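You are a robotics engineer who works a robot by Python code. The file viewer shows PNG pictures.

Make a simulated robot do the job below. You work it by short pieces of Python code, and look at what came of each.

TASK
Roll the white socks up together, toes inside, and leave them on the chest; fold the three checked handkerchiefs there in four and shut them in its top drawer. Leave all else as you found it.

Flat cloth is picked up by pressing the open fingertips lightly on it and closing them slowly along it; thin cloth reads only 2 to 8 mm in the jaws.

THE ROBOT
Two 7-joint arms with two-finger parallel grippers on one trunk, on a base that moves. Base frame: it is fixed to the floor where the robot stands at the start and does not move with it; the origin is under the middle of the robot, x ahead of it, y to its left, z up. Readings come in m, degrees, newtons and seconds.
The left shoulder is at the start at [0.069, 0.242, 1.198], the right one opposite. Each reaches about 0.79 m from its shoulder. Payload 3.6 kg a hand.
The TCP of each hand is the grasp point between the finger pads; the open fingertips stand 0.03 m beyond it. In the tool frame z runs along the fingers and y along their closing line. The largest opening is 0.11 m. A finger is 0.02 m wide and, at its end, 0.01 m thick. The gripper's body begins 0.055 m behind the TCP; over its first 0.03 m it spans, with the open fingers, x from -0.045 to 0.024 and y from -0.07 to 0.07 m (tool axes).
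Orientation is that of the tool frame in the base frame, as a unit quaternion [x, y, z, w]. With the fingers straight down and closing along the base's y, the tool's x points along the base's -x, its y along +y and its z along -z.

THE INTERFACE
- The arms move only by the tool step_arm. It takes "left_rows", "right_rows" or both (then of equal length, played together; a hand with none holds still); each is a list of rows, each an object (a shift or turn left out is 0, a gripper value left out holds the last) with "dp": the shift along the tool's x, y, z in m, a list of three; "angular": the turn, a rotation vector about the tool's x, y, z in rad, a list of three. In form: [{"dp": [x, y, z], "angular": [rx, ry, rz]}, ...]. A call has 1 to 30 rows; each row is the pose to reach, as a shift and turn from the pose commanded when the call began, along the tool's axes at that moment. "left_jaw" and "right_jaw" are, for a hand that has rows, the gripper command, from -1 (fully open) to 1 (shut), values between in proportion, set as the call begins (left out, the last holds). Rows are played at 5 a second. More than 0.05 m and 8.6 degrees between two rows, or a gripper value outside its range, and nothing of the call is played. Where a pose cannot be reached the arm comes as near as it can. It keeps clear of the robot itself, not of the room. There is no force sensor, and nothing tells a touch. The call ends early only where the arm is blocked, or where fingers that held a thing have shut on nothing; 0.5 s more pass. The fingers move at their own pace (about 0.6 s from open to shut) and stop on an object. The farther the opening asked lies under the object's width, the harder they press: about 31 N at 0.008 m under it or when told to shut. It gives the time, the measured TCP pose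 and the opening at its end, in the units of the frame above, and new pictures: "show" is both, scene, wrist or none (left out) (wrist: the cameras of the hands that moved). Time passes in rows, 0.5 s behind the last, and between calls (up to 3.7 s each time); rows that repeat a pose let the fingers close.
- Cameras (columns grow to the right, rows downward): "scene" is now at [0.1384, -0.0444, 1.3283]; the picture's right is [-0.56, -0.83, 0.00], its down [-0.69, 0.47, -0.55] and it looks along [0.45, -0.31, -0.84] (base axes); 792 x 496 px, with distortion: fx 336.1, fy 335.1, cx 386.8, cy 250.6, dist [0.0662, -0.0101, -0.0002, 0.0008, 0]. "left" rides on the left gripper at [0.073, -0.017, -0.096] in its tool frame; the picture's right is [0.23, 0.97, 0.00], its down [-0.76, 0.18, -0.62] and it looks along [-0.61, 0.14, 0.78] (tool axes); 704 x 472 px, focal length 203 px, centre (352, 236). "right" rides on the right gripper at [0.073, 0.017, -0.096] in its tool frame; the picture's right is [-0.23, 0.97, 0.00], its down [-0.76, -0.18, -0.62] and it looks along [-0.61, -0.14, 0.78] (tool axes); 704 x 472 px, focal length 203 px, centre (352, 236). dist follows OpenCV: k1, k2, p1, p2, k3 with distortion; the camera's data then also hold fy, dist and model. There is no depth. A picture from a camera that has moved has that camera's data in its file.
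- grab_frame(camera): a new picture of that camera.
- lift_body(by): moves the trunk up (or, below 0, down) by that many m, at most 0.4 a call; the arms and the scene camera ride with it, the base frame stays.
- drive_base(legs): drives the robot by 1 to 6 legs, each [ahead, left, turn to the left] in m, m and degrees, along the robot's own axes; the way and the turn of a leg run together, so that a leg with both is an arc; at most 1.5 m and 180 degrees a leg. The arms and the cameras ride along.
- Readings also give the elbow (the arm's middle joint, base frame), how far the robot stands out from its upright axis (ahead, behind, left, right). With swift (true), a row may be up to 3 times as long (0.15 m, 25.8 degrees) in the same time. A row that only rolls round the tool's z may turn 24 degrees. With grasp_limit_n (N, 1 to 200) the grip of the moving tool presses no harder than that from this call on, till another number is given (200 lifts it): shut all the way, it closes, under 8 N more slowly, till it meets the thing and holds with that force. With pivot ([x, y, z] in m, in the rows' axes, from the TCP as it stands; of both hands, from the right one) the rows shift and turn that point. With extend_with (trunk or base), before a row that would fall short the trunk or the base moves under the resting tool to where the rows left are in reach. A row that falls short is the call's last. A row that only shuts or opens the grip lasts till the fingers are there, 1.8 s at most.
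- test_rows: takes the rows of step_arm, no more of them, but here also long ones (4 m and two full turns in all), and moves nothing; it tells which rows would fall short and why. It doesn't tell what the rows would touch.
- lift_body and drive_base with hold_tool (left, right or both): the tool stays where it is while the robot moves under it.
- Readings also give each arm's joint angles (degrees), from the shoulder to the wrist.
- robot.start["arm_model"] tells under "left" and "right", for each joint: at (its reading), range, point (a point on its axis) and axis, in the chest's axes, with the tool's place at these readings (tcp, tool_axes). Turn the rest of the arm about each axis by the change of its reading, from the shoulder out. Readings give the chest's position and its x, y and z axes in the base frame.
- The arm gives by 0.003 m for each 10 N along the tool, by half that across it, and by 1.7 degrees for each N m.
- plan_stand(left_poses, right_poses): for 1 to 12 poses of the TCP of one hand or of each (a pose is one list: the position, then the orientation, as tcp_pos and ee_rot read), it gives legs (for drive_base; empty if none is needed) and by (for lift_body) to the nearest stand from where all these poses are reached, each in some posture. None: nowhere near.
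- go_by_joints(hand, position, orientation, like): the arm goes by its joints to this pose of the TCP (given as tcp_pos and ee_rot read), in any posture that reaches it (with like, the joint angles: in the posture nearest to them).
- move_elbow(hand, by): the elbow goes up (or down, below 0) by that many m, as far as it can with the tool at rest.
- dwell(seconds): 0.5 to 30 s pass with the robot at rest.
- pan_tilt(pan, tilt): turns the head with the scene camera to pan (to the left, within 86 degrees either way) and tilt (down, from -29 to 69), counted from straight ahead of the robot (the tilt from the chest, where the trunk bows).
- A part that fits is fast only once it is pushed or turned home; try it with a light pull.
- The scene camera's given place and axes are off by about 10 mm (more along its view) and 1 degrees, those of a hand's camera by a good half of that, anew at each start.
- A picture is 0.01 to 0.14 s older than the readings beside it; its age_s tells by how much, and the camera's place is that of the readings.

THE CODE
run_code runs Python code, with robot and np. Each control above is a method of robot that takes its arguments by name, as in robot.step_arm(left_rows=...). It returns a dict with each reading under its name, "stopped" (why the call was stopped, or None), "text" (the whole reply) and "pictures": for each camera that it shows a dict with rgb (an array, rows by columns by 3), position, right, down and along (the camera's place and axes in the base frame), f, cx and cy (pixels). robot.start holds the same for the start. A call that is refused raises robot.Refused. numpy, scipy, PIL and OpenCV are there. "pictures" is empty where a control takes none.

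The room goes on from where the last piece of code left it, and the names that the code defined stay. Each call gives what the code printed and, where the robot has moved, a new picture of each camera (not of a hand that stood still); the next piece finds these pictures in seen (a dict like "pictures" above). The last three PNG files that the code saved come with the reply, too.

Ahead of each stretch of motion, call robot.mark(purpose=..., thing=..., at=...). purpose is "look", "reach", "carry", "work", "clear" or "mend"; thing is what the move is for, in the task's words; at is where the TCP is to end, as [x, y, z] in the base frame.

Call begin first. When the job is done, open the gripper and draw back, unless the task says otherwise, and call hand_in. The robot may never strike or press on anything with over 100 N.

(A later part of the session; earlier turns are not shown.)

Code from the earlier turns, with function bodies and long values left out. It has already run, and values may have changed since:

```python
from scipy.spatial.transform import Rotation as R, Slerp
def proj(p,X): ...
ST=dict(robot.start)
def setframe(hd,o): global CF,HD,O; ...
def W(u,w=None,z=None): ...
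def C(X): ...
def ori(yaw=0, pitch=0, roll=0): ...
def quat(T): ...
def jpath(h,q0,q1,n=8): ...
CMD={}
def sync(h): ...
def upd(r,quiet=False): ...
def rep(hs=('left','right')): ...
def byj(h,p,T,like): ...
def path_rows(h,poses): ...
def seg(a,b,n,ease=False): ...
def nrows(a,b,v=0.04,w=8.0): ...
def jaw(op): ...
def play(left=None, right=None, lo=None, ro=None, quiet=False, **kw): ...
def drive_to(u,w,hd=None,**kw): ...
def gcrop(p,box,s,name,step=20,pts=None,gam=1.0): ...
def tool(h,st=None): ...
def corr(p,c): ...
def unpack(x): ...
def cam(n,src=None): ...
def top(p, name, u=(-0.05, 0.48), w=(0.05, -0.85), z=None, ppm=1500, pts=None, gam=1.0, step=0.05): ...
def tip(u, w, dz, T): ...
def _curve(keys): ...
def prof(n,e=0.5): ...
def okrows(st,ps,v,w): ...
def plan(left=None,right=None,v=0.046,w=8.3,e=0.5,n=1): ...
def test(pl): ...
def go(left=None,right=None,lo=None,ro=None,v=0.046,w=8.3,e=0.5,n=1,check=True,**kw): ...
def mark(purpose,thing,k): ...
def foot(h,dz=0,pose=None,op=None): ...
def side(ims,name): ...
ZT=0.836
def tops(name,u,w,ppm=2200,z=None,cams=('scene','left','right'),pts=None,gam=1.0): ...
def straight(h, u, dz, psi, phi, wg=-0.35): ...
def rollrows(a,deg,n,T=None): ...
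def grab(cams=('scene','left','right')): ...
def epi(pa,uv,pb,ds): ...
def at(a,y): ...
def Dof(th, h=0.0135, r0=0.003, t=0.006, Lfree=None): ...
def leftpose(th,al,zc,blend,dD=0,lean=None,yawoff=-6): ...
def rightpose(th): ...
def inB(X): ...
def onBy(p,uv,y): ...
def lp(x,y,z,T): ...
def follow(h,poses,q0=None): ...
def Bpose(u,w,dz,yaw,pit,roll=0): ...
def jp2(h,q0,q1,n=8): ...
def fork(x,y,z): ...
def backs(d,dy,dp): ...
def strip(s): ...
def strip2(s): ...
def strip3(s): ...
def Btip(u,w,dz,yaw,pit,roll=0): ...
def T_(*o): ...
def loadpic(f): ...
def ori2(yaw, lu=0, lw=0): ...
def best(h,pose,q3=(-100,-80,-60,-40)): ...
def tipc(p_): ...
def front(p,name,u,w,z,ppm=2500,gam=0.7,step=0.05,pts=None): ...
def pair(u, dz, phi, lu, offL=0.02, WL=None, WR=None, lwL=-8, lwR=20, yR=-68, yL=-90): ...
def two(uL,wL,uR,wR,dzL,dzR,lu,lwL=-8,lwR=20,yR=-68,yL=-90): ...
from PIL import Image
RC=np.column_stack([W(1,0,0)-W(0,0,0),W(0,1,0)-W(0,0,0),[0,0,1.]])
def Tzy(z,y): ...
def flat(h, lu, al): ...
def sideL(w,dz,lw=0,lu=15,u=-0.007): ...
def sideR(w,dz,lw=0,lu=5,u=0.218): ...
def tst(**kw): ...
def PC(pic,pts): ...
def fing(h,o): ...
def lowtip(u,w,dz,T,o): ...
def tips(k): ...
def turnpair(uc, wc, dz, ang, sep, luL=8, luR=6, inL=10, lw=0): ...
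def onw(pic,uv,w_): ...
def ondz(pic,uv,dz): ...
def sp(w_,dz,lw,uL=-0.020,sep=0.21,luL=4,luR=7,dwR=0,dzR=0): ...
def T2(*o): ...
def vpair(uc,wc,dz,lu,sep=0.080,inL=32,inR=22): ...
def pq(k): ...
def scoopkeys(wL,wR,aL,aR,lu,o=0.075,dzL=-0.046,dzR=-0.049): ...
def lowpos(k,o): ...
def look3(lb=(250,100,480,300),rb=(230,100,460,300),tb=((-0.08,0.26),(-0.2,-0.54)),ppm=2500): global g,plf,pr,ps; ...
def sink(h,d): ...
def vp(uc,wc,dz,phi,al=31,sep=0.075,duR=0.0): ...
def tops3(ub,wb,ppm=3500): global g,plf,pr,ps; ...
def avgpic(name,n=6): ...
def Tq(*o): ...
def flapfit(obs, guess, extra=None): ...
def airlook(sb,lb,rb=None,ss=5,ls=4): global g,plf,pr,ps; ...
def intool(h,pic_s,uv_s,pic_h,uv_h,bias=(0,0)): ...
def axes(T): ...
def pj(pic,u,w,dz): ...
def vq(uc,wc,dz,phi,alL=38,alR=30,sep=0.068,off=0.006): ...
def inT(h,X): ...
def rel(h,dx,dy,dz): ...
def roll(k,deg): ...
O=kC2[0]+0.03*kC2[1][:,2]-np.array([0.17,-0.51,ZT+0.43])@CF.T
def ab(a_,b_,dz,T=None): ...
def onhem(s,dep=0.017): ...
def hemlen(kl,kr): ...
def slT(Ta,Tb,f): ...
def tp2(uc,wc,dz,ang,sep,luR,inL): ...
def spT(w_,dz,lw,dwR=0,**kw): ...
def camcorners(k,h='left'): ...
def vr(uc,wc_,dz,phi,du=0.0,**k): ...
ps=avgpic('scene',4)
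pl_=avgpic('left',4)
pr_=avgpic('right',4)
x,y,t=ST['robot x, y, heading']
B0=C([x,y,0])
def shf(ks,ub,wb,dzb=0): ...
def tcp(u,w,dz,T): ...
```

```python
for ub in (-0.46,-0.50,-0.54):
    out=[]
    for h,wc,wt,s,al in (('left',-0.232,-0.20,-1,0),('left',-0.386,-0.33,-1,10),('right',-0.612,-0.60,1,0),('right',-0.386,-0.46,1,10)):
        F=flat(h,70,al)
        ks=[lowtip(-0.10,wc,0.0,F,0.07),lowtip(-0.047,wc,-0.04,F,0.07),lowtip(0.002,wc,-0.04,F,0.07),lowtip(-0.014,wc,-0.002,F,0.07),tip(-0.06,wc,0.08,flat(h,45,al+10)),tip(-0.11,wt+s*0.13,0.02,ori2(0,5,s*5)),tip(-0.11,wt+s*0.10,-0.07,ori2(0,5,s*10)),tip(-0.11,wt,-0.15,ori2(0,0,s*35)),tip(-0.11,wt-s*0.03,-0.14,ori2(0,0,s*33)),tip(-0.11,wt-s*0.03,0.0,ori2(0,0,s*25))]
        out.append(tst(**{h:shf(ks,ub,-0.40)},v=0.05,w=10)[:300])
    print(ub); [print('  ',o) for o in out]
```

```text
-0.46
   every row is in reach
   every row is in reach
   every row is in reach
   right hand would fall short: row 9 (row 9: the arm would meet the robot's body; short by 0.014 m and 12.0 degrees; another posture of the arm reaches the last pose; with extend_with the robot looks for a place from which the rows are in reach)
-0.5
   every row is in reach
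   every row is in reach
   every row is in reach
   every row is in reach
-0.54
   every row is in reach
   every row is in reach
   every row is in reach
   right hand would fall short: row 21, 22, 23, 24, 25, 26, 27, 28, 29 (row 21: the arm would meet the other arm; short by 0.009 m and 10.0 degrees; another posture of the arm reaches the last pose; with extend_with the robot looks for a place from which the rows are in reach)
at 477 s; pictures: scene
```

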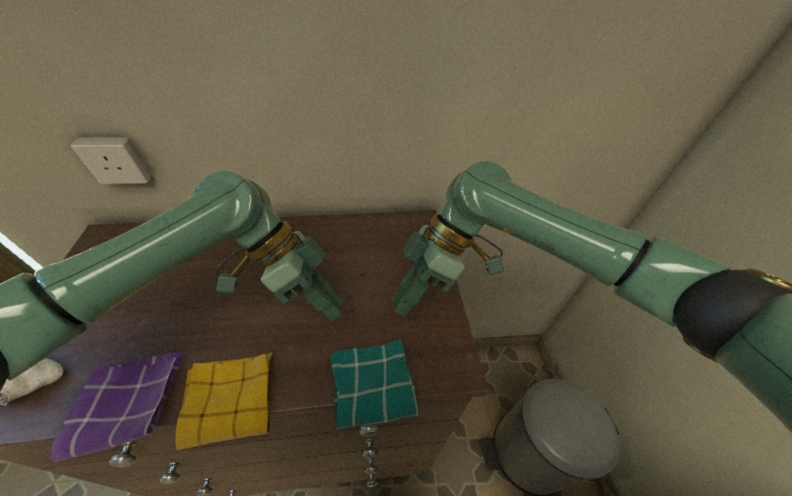

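```python
d,dt=drive_to(-0.50,-0.40); print(d,dt)
robot.mark(purpose='reach',thing='top drawer knobs',at=[float(x) for x in W(-0.02,-0.199,0.73)])
r=robot.drive_base(legs=[[float(d[0]),float(d[1]),0]]); upd(r); sync('left'); sync('right')
x,y,t=ST['robot x, y, heading']; print(C([x,y,0]),t)
ps2=avgpic('scene',6); pl2=avgpic('left',4); pr2=avgpic('right',4)
Image.fromarray(ps2['rgb']).resize((1584,992),Image.BICUBIC).save('s.png')
```

```text
[-0.1718  0.1926  0.    ] -0.3937048401972327
left C [-0.0424 -0.3528  0.9497] z [-0.32 -0.53 -0.79] y [ 0.93  0.   -0.38] open 0.0203 q [ 60  25 -65  81 124 -98  -7]
right C [-0.0426 -0.4847  0.9507] z [-0.32  0.52 -0.79] y [-0.93  0.    0.37] open 0.0203 q [ 62  30 -67  83 128 -98 -10]
t 479.8 chest [-0.0351, -0.317, 1.2598]
[-0.4958 -0.4012  0.    ] -14.8
at 480 s; pictures: scene, right, left, s.png
```

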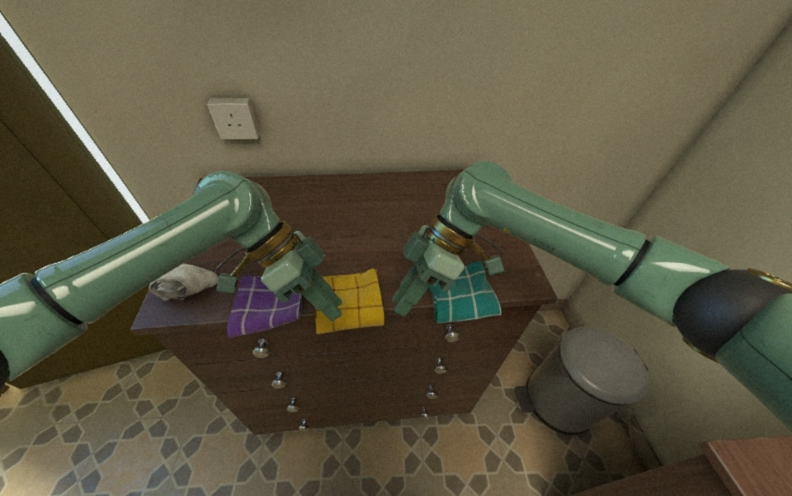

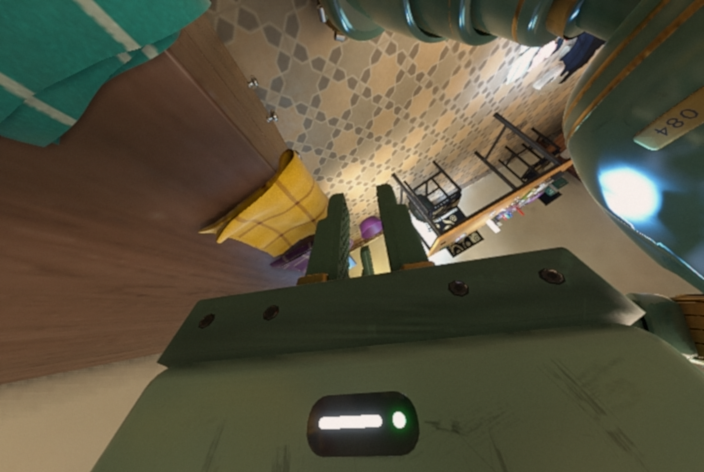

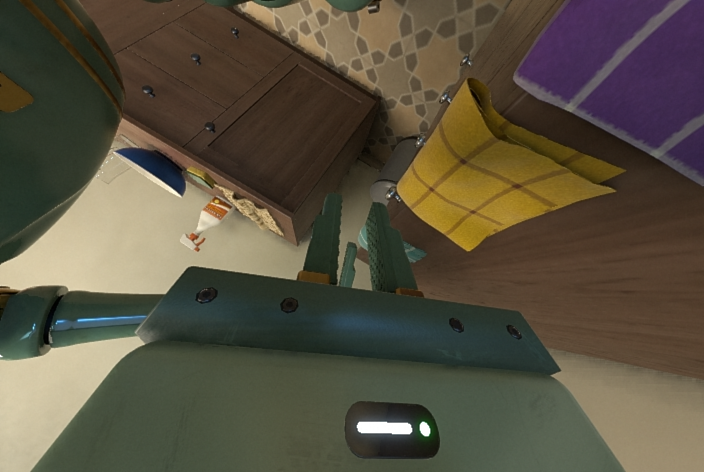

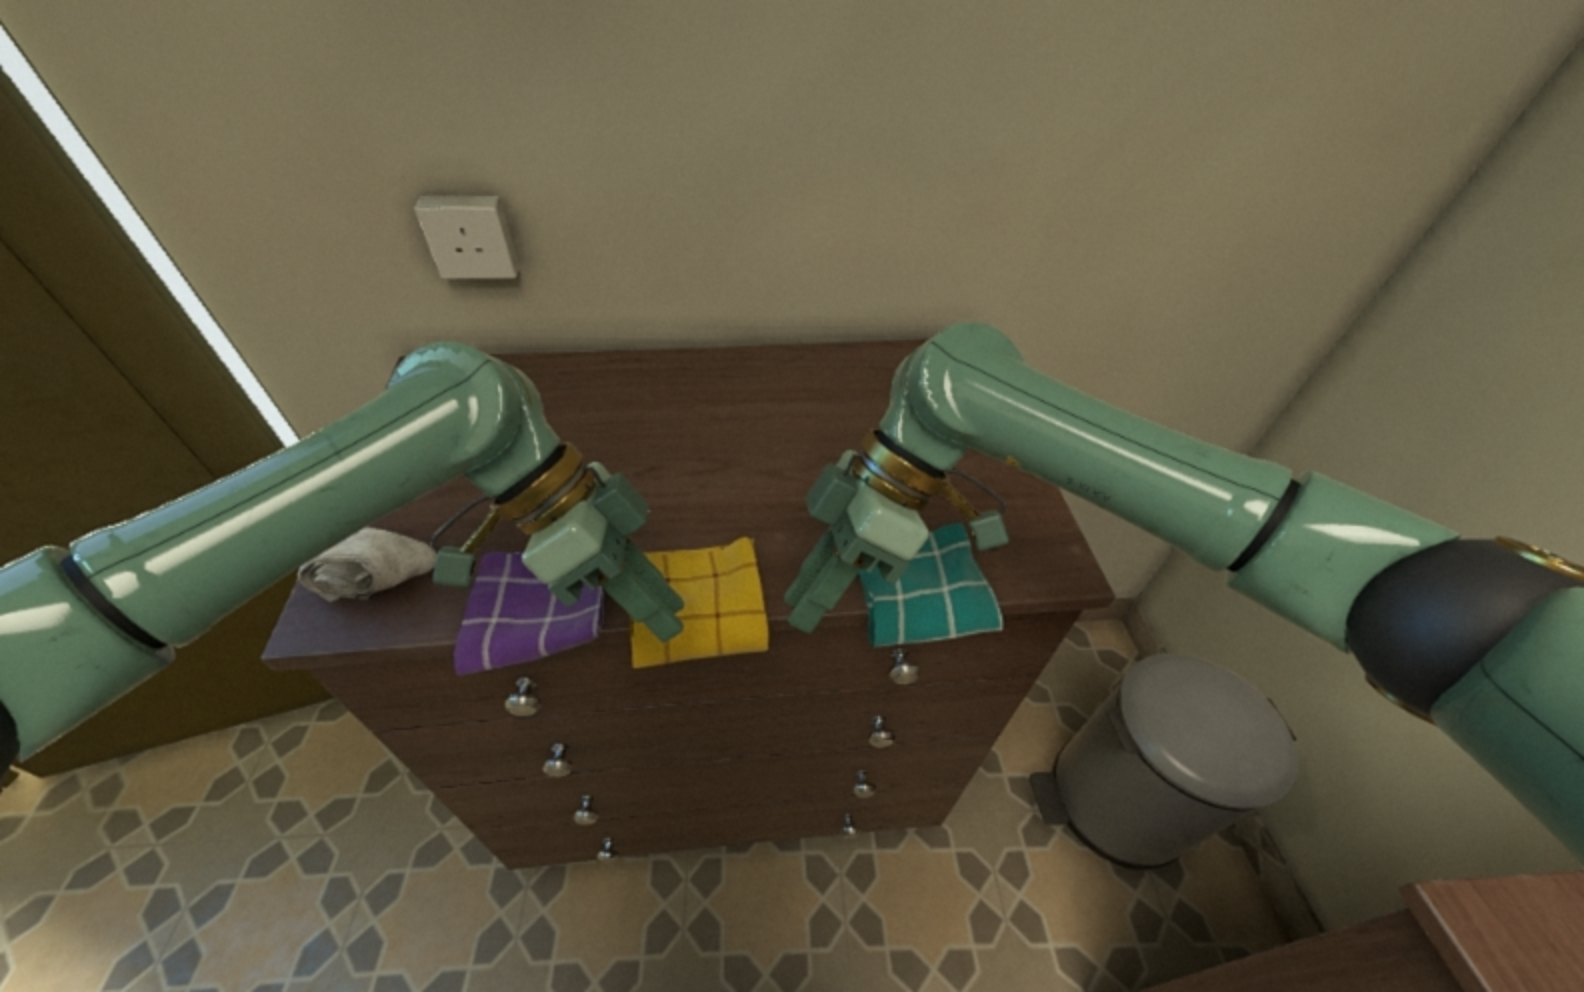

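```python
gcrop(ps2,(220,310,300,400),9,'k1.png',step=10,gam=0.7)
gcrop(ps2,(420,300,500,390),9,'k2.png',step=10,gam=0.7)
print(Tq((ps,(121.5,460)),(ps2,(260.3,351.5))))
print(Tq((ps,(368,430)),(ps2,(451.5,336.5))))
print(Tq((ps,(129,443)),(ps2,(262.5,340.5))))
print('corners',ondz(ps2,(130.5,328.5),0),ondz(ps2,(557,298),0))
front(ps2,'f.png',0.02,(0.05,-0.85),(-0.45,0.05),ppm=1500)
```

```text
(array([-0.014, -0.196, -0.109]), array([0.1, 0.1]))
(array([-0.014, -0.6  , -0.109]), array([0.2, 0.2]))
(array([ 0.011, -0.197, -0.109]), array([0.3, 0.3]))
corners [-0.001  -0.0009  0.    ] [-0.0018 -0.7968  0.    ]
at 480 s; pictures: k1.png, k2.png, f.png
```

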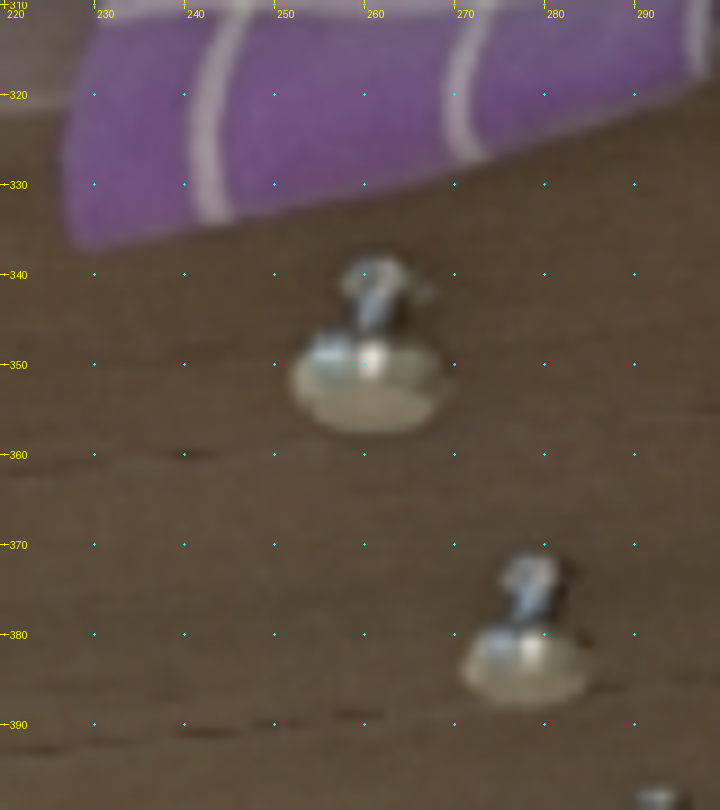

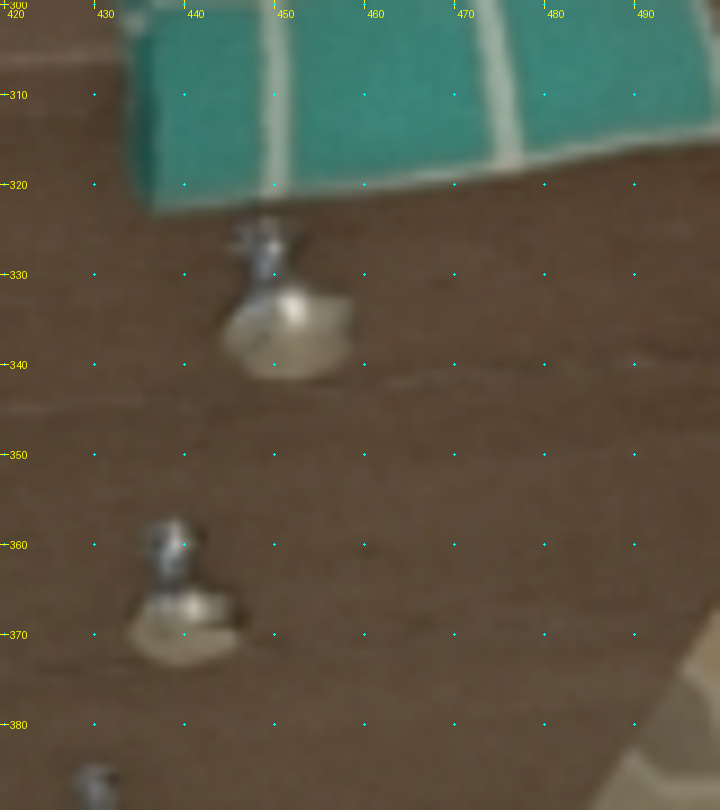

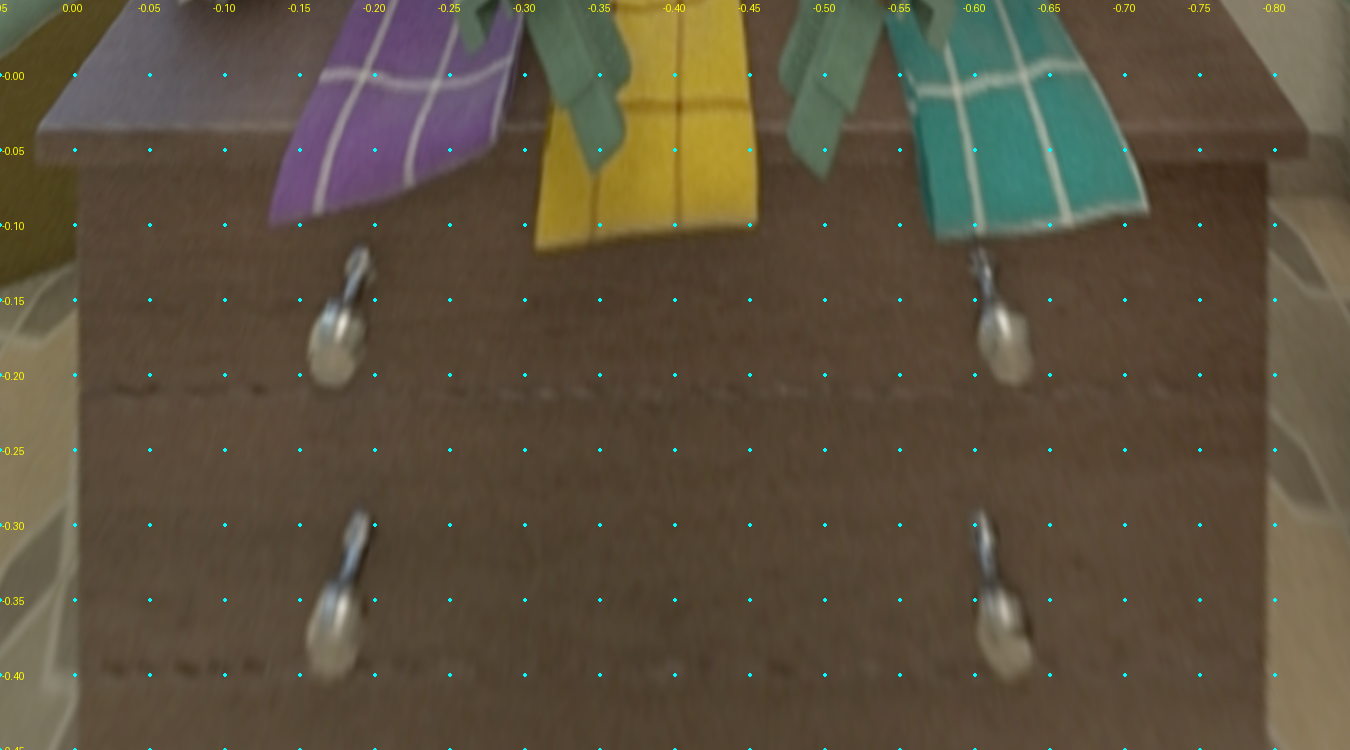

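```python
KL=np.array([-0.014,-0.196,-0.109]); KR=np.array([-0.014,-0.600,-0.109])
TK=ori(0,75)
def handpts(k,h,o=0.07):
    p,T=k; P=[]
    for sy in (-1,1):
        for x_ in (-0.01,0.01):
            P+= [[x_,sy*o/2,0.03],[x_,sy*(o/2+0.01),0.03],[x_,sy*(o/2+0.018),-0.02]]
        for x_ in (-0.045,0.024):
            P+= [[x_,sy*0.07,-0.055],[x_,sy*0.07,-0.085]]
    for a_ in range(0,360,45):
        for z_ in (-0.12,-0.16,-0.20): P.append([0.05*np.cos(np.radians(a_)),0.05*np.sin(np.radians(a_)),z_])
    X=C(p+np.array(P)@T.T)-np.array([0,0,ZT])
    return np.vstack([X,camcorners(k,h)])
def boxd(X,lo,hi):
    d=np.maximum(np.maximum(np.array(lo)-X,X-np.array(hi)),0); return np.linalg.norm(d,axis=1).min()
pk={}
for h,K,s in (('left',KL,1),('right',KR,-1)):
    T0=CMD[h][1]
    pk[h]=[tip(-0.085,K[1]-s*0.07,0.035,slT(T0,TK,0.55)),tip(-0.085,K[1]-s*0.01,-0.06,slT(T0,TK,0.92)),tip(-0.058,K[1],-0.103,TK)]
pl=plan(left=pk['left'],right=pk['right'],v=0.04,w=8)
print(len(pl['left']),test(pl))
for h in pl:
    print(h,[round(boxd(handpts(k,h),(-0.04,-0.8,-0.03),(0.45,0,0.03)),3) for k in pl[h]])
```

```text
17 every row is in reach
left [np.float64(0.039), np.float64(0.038), np.float64(0.037), np.float64(0.034), np.float64(0.03), np.float64(0.024), np.float64(0.018), np.float64(0.016), np.float64(0.016), np.float64(0.014), np.float64(0.019), np.float64(0.025), np.float64(0.03), np.float64(0.034), np.float64(0.044), np.float64(0.053), np.float64(0.065)]
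right [np.float64(0.04), np.float64(0.039), np.float64(0.038), np.float64(0.035), np.float64(0.03), np.float64(0.024), np.float64(0.018), np.float64(0.016), np.float64(0.016), np.float64(0.015), np.float64(0.021), np.float64(0.026), np.float64(0.031), np.float64(0.035), np.float64(0.043), np.float64(0.052), np.float64(0.065)]
at 480 s; pictures: scene
```

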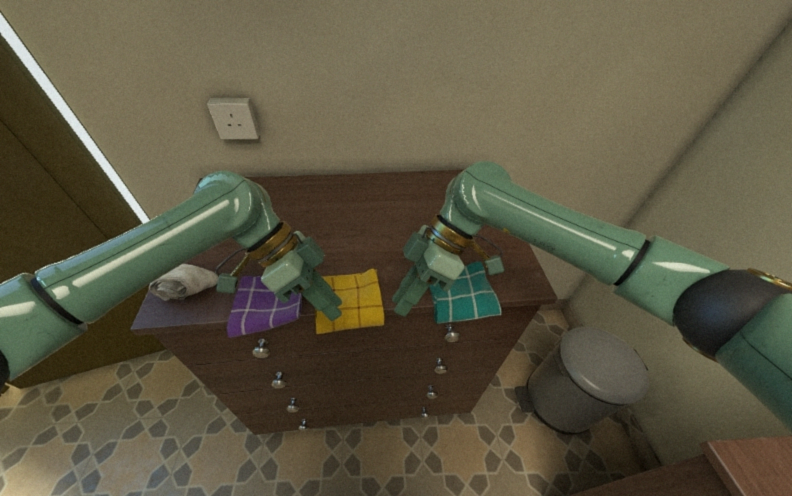

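```python
for h,K,s in (('left',KL,1),('right',KR,-1)):
    T0=CMD[h][1]
    pk[h]=[tip(-0.105,K[1]-s*0.07,0.035,slT(T0,TK,0.55)),tip(-0.095,K[1]-s*0.01,-0.06,slT(T0,TK,0.92)),tip(-0.058,K[1],-0.103,TK)]
pl=plan(left=pk['left'],right=pk['right'],v=0.04,w=8)
t=test(pl); print(len(pl['left']),t)
mn=min(boxd(handpts(k,h),(-0.04,-0.8,-0.03),(0.45,0,0.03)) for h in pl for k in pl[h]); print(mn)
assert t.startswith('every row') and mn>0.02
mark('reach','top drawer knobs',tcp(-0.027,KL[1],-0.106,TK))
r=play(pl['left'],pl['right'],lo=0.07,ro=0.07)
ps3=avgpic('scene',4); pl3=avgpic('left',4); pr3=avgpic('right',4)
gcrop(pl3,(100,0,620,330),2.6,'l.png',gam=0.7,pts=[pj(pl3,*KL)])
gcrop(pr3,(84,0,604,330),2.6,'r.png',gam=0.7,pts=[pj(pr3,*KR)])
```

```text
18 every row is in reach
0.031072448645903153
left err [-0.0005  0.0002 -0.0002] deg 0.2
right err [ 0.0004 -0.0005 -0.0004] deg 0.3
left C [-0.0874 -0.1958  0.7406] z [ 0.97 -0.   -0.26] y [0. 1. 0.] open 0.0696 q [-13  -1  -5  79  15  17 -25]
right C [-0.0866 -0.6005  0.7404] z [ 0.97  0.   -0.26] y [-0.  1. -0.] open 0.0699 q [-12  -4  -3  79   6  16 -18]
t 485.0 chest [-0.0353, -0.3174, 1.2602]
Traceback (most recent call last):
  File "code314", line 11, in <module>
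    gcrop(pl3,(100,0,620,330),2.6,'l.png',gam=0.7,pts=[pj(pl3,*KL)])
    ~~~~~^^^^^^^^^^^^^^^^^^^^^^^^^^^^^^^^^^^^^^^^^^^^^^^^^^^^^^^^^^^
  File "code15", line 15, in gcrop
    for u,v in pts:
        ^^^
ValueError: not enough values to unpack (expected 2, got 1)
at 485 s; pictures: scene, right, left
```

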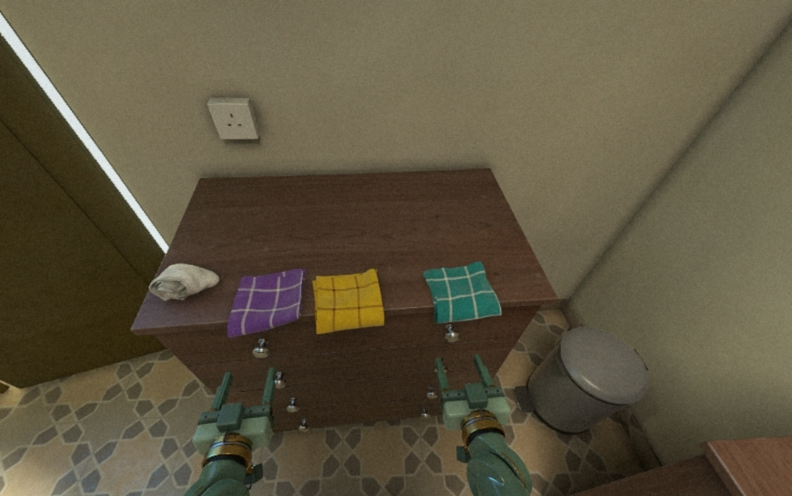

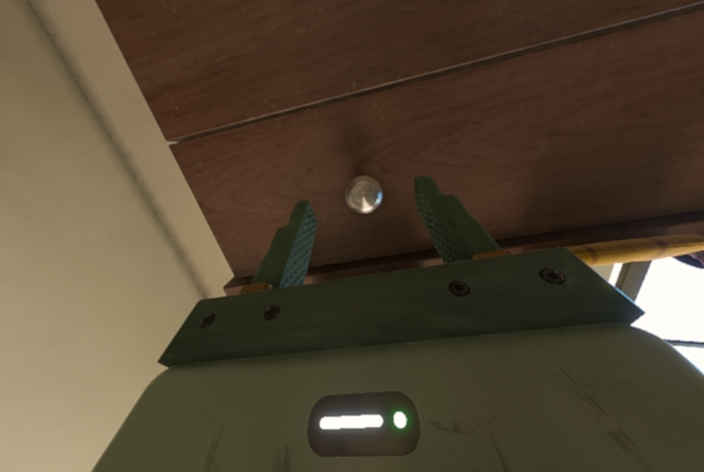

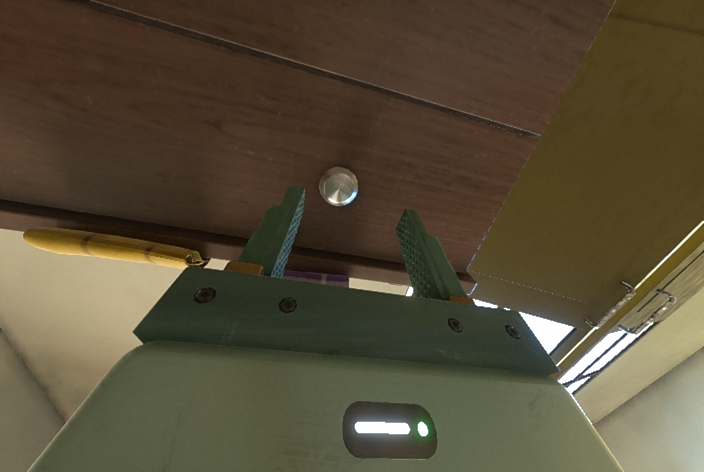

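```python
print(pj(pl3,*KL),pj(pr3,*KR))
print('L',Tq((pl3,(338.5,186.5)),(ps3,(260.3,351.5))),'R',Tq((pr3,(364,195)),(ps3,(451.5,336.5))))
gcrop(pl3,(0,160,260,300),5.5,'l.png',step=10,gam=0.6)
gcrop(pr3,(470,170,704,300),6,'r.png',step=10,gam=0.6)
print(C(pl3['position'])-[0,0,ZT],C(pr3['position'])-[0,0,ZT])
front(pl3,'f.png',0.011,(0.05,-0.55),(-0.22,0.08),ppm=2300,gam=0.6)
```

```text
[[351.6 190.1]] [[361.3 182.8]]
L (array([-0.014, -0.202, -0.108]), array([6.8, 3.1])) R (array([-0.019, -0.599, -0.099]), array([1.1, 0.4]))
[-0.1969 -0.2124 -0.143 ] [-0.1932 -0.592  -0.1376]
at 485 s; pictures: l.png, r.png, f.png
```

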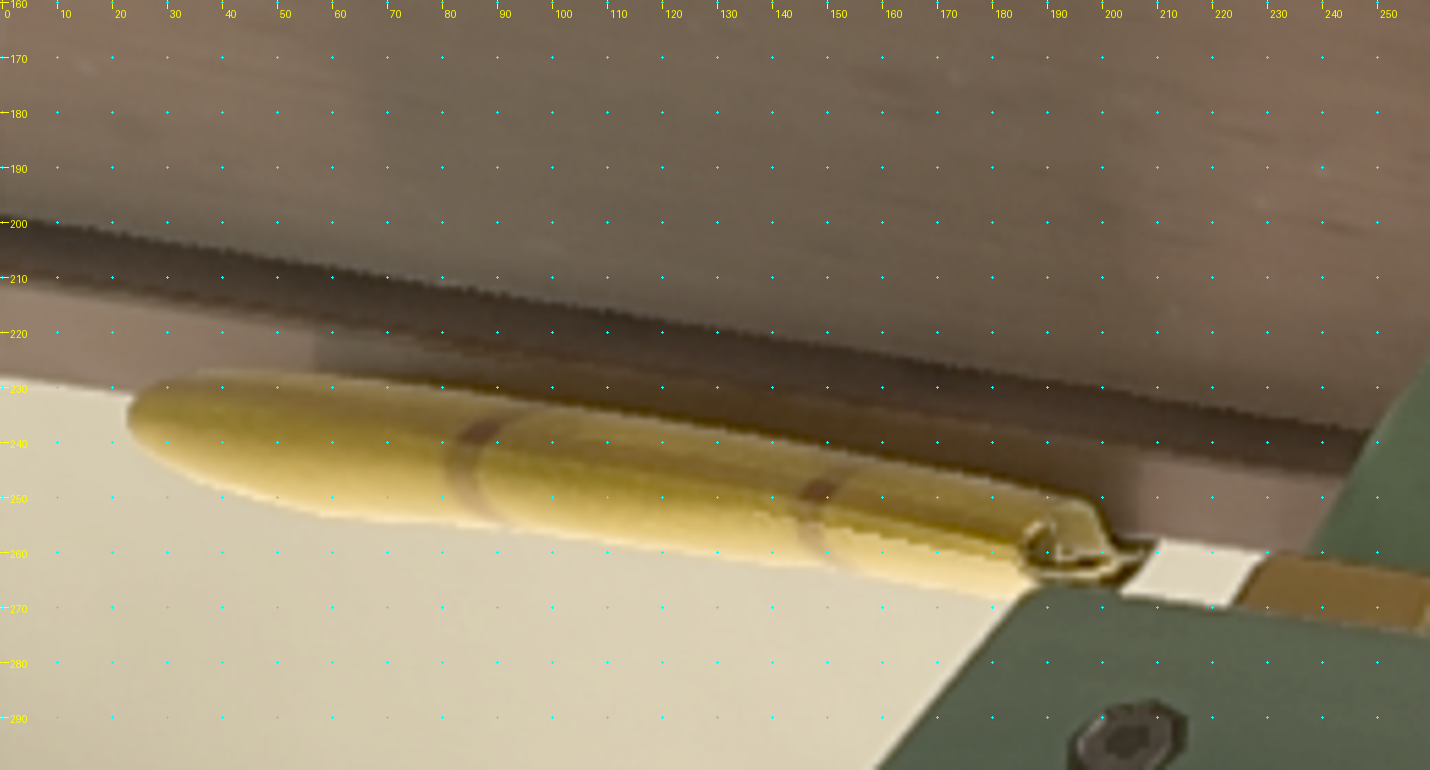

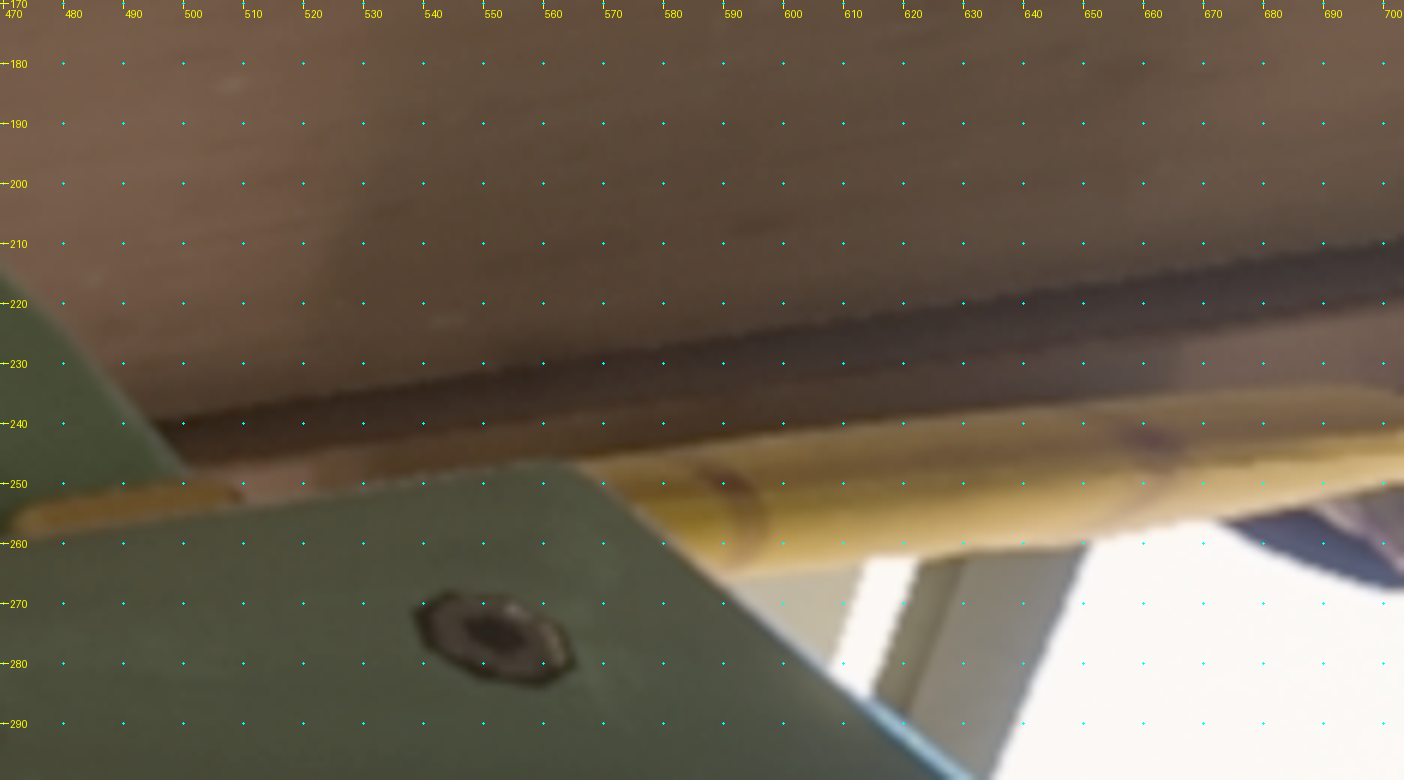

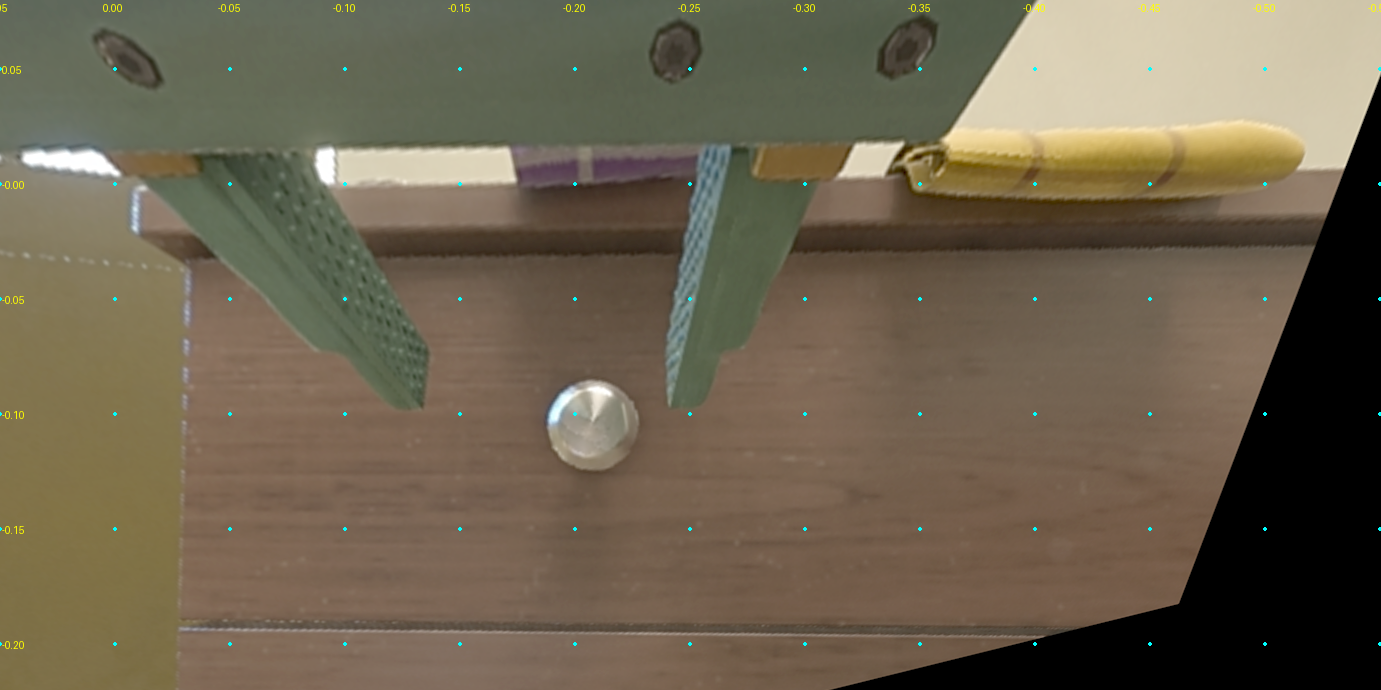

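```python
def fcorn(h):
    p=np.array(ST[h+'_tcp_pos']); T=R.from_quat(ST[h+'_ee_rot']).as_matrix(); o=ST[h+'_opening']
    return np.array([p+T@np.array([x_,s*(o/2+d_),0.03]) for s in (-1,1) for x_ in (-0.007,0.007) for d_ in (0,0.008)])
gcrop(pl3,(260,140,450,280),6.5,'l.png',step=10,gam=0.7,pts=list(proj(pl3,fcorn('left')))+[pj(pl3,*KL)[0]])
gcrop(pr3,(270,140,460,280),6.5,'r.png',step=10,gam=0.7,pts=list(proj(pr3,fcorn('right')))+[pj(pr3,*KR)[0]])
gcrop(ps3,(200,320,510,420),5,'s.png',step=10,gam=0.7,pts=list(proj(ps3,fcorn('left')))+list(proj(ps3,fcorn('right')))+[pj(ps3,*KL)[0],pj(ps3,*KR)[0]])
```

```text
at 485 s; pictures: l.png, r.png, s.png
```

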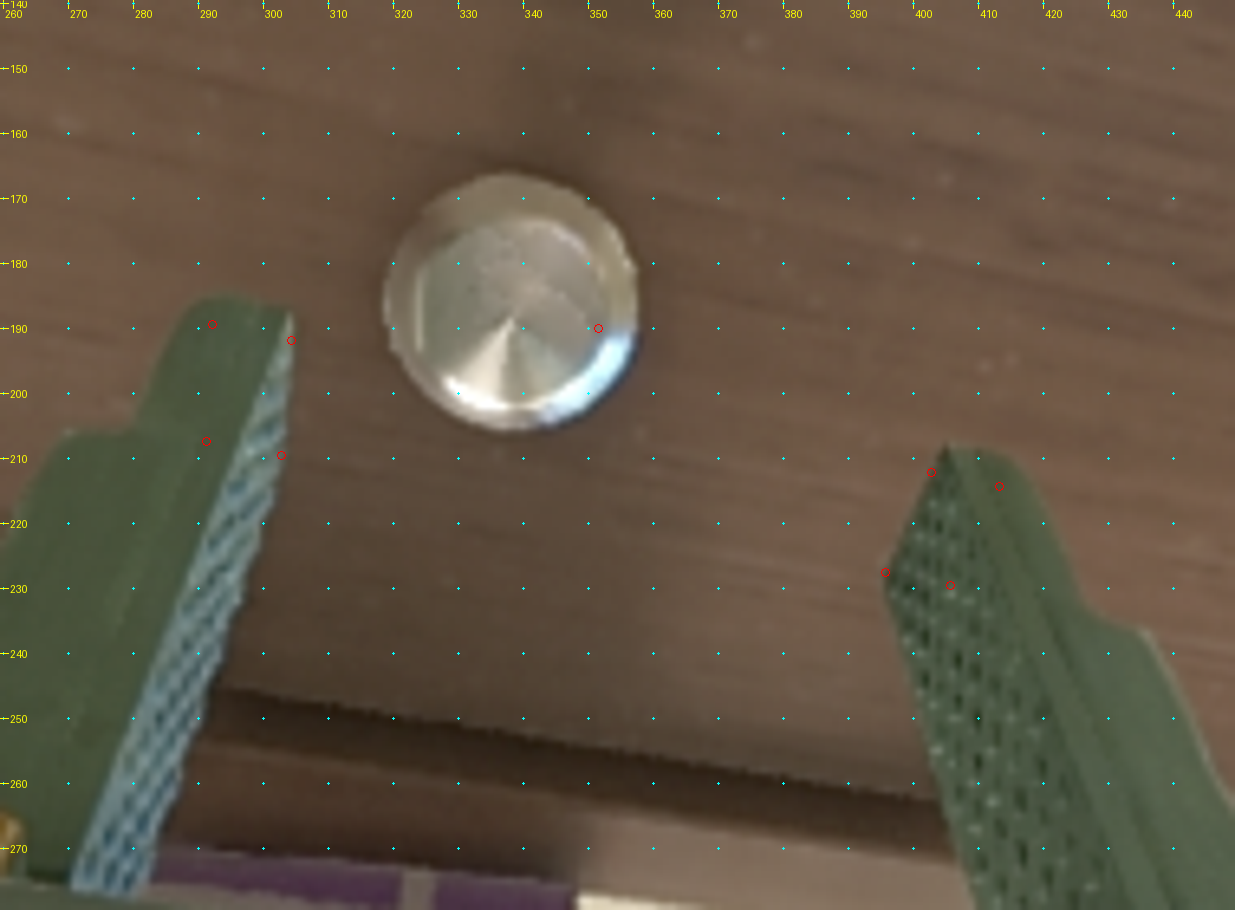

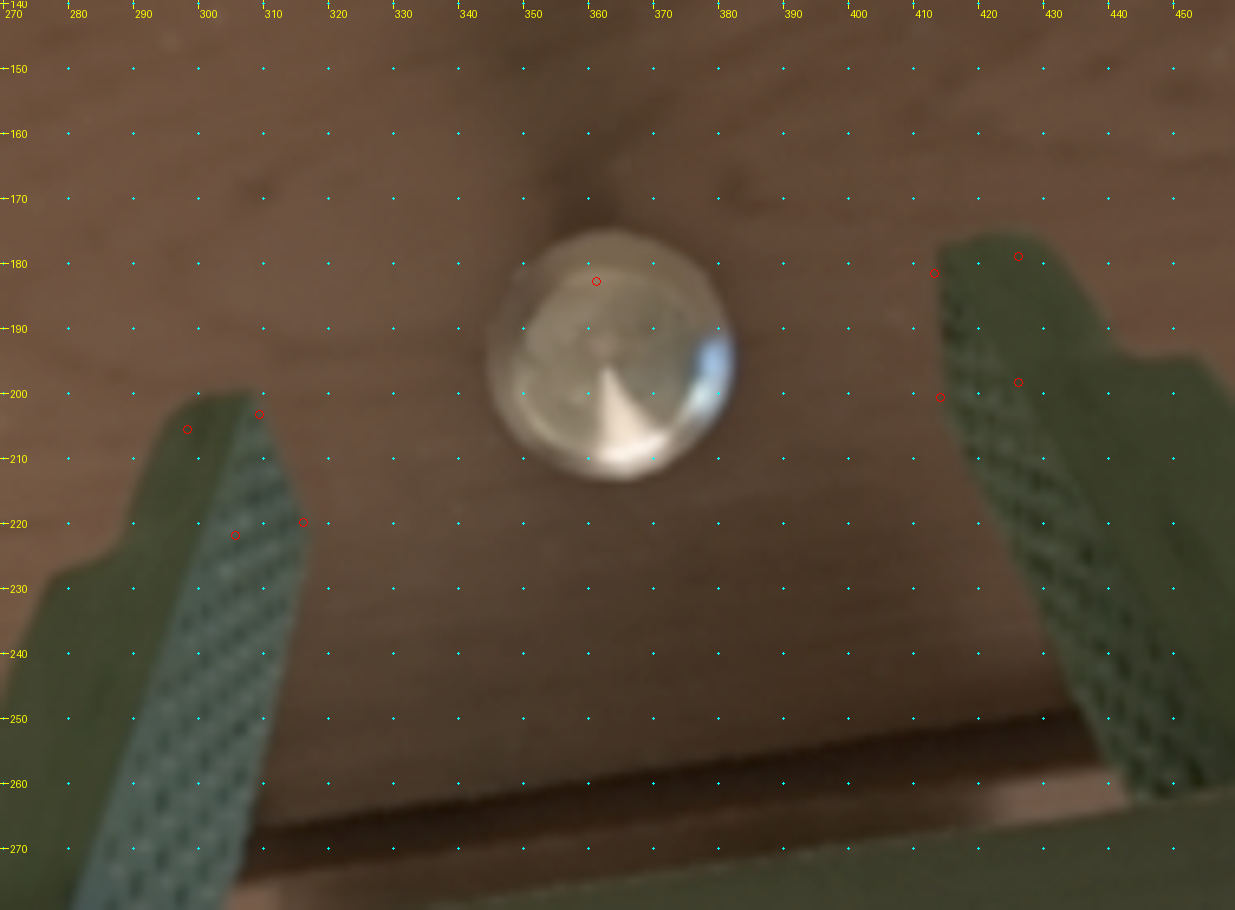

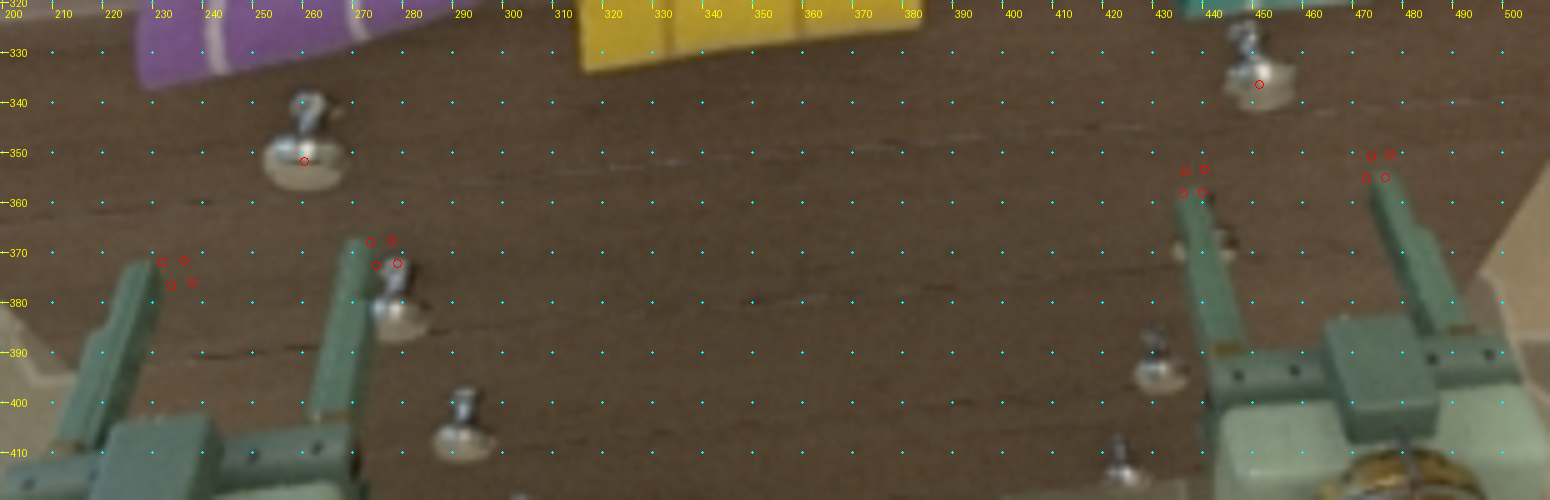

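```python
from scipy.optimize import least_squares
DH={}
for h,pic,K,uv,sh in (('left',pl3,KL,(338,186),(-5.5,0.7)),('right',pr3,KR,(363.3,194),(-0.5,4.3))):
    F_=fcorn(h).mean(0); s0=proj(ps3,F_).ravel()
    def res(d):
        dw=CF@d
        a=proj(pic,W(K[0],K[1],ZT+K[2])-dw).ravel()-uv
        b=proj(ps3,F_+dw).ravel()-s0-sh
        return np.r_[a,2*b]
    s=least_squares(res,np.zeros(3)); DH[h]=s.x; print(h,s.x.round(4),s.fun.round(1))
```

```text
left [-0.0003  0.0114  0.0006] [ 1.2  0.7 -1.4 -0.1]
right [-0.0044  0.0003 -0.0109] [ 0.1 -0.  -0.1  0. ]
at 485 s; pictures: none, as the robot has not moved
```

```python
def knobpose(h,du=0.0):
    K=KL if h=='left' else KR
    X=K+np.array([-0.010+du,0,0.003])-DH[h]
    return tcp(X[0],X[1],X[2],TK)
mark('reach','top drawer knobs',knobpose('left'))
r=go(left=[knobpose('left',-0.03),knobpose('left')],right=[knobpose('right',-0.03),knobpose('right')],v=0.016)
pl4=avgpic('left',2); pr4=avgpic('right',2); ps4=avgpic('scene',3)
gcrop(pl4,(230,100,480,300),4,'l.png',step=20,gam=0.7)
gcrop(pr4,(230,100,480,300),4,'r.png',step=20,gam=0.7)
gcrop(ps4,(200,300,510,400),5,'s.png',step=10,gam=0.7)
```

```text
left err [-0.0006 -0.0001 -0.0004] deg 0.2
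right err [ 0.0001 -0.0002 -0.0005] deg 0.3
left C [-0.0243 -0.2075  0.729 ] z [ 0.97 -0.   -0.26] y [0. 1. 0.] open 0.0696 q [  0  -3  -5  65  14  18 -26]
right C [-0.0195 -0.6005  0.7404] z [ 0.97 -0.   -0.26] y [ 0.  1. -0.] open 0.0699 q [ -1  -5  -1  69   6  14 -18]
t 486.7 chest [-0.0352, -0.3174, 1.2602]
at 487 s; pictures: scene, right, left, l.png, r.png, s.png
```

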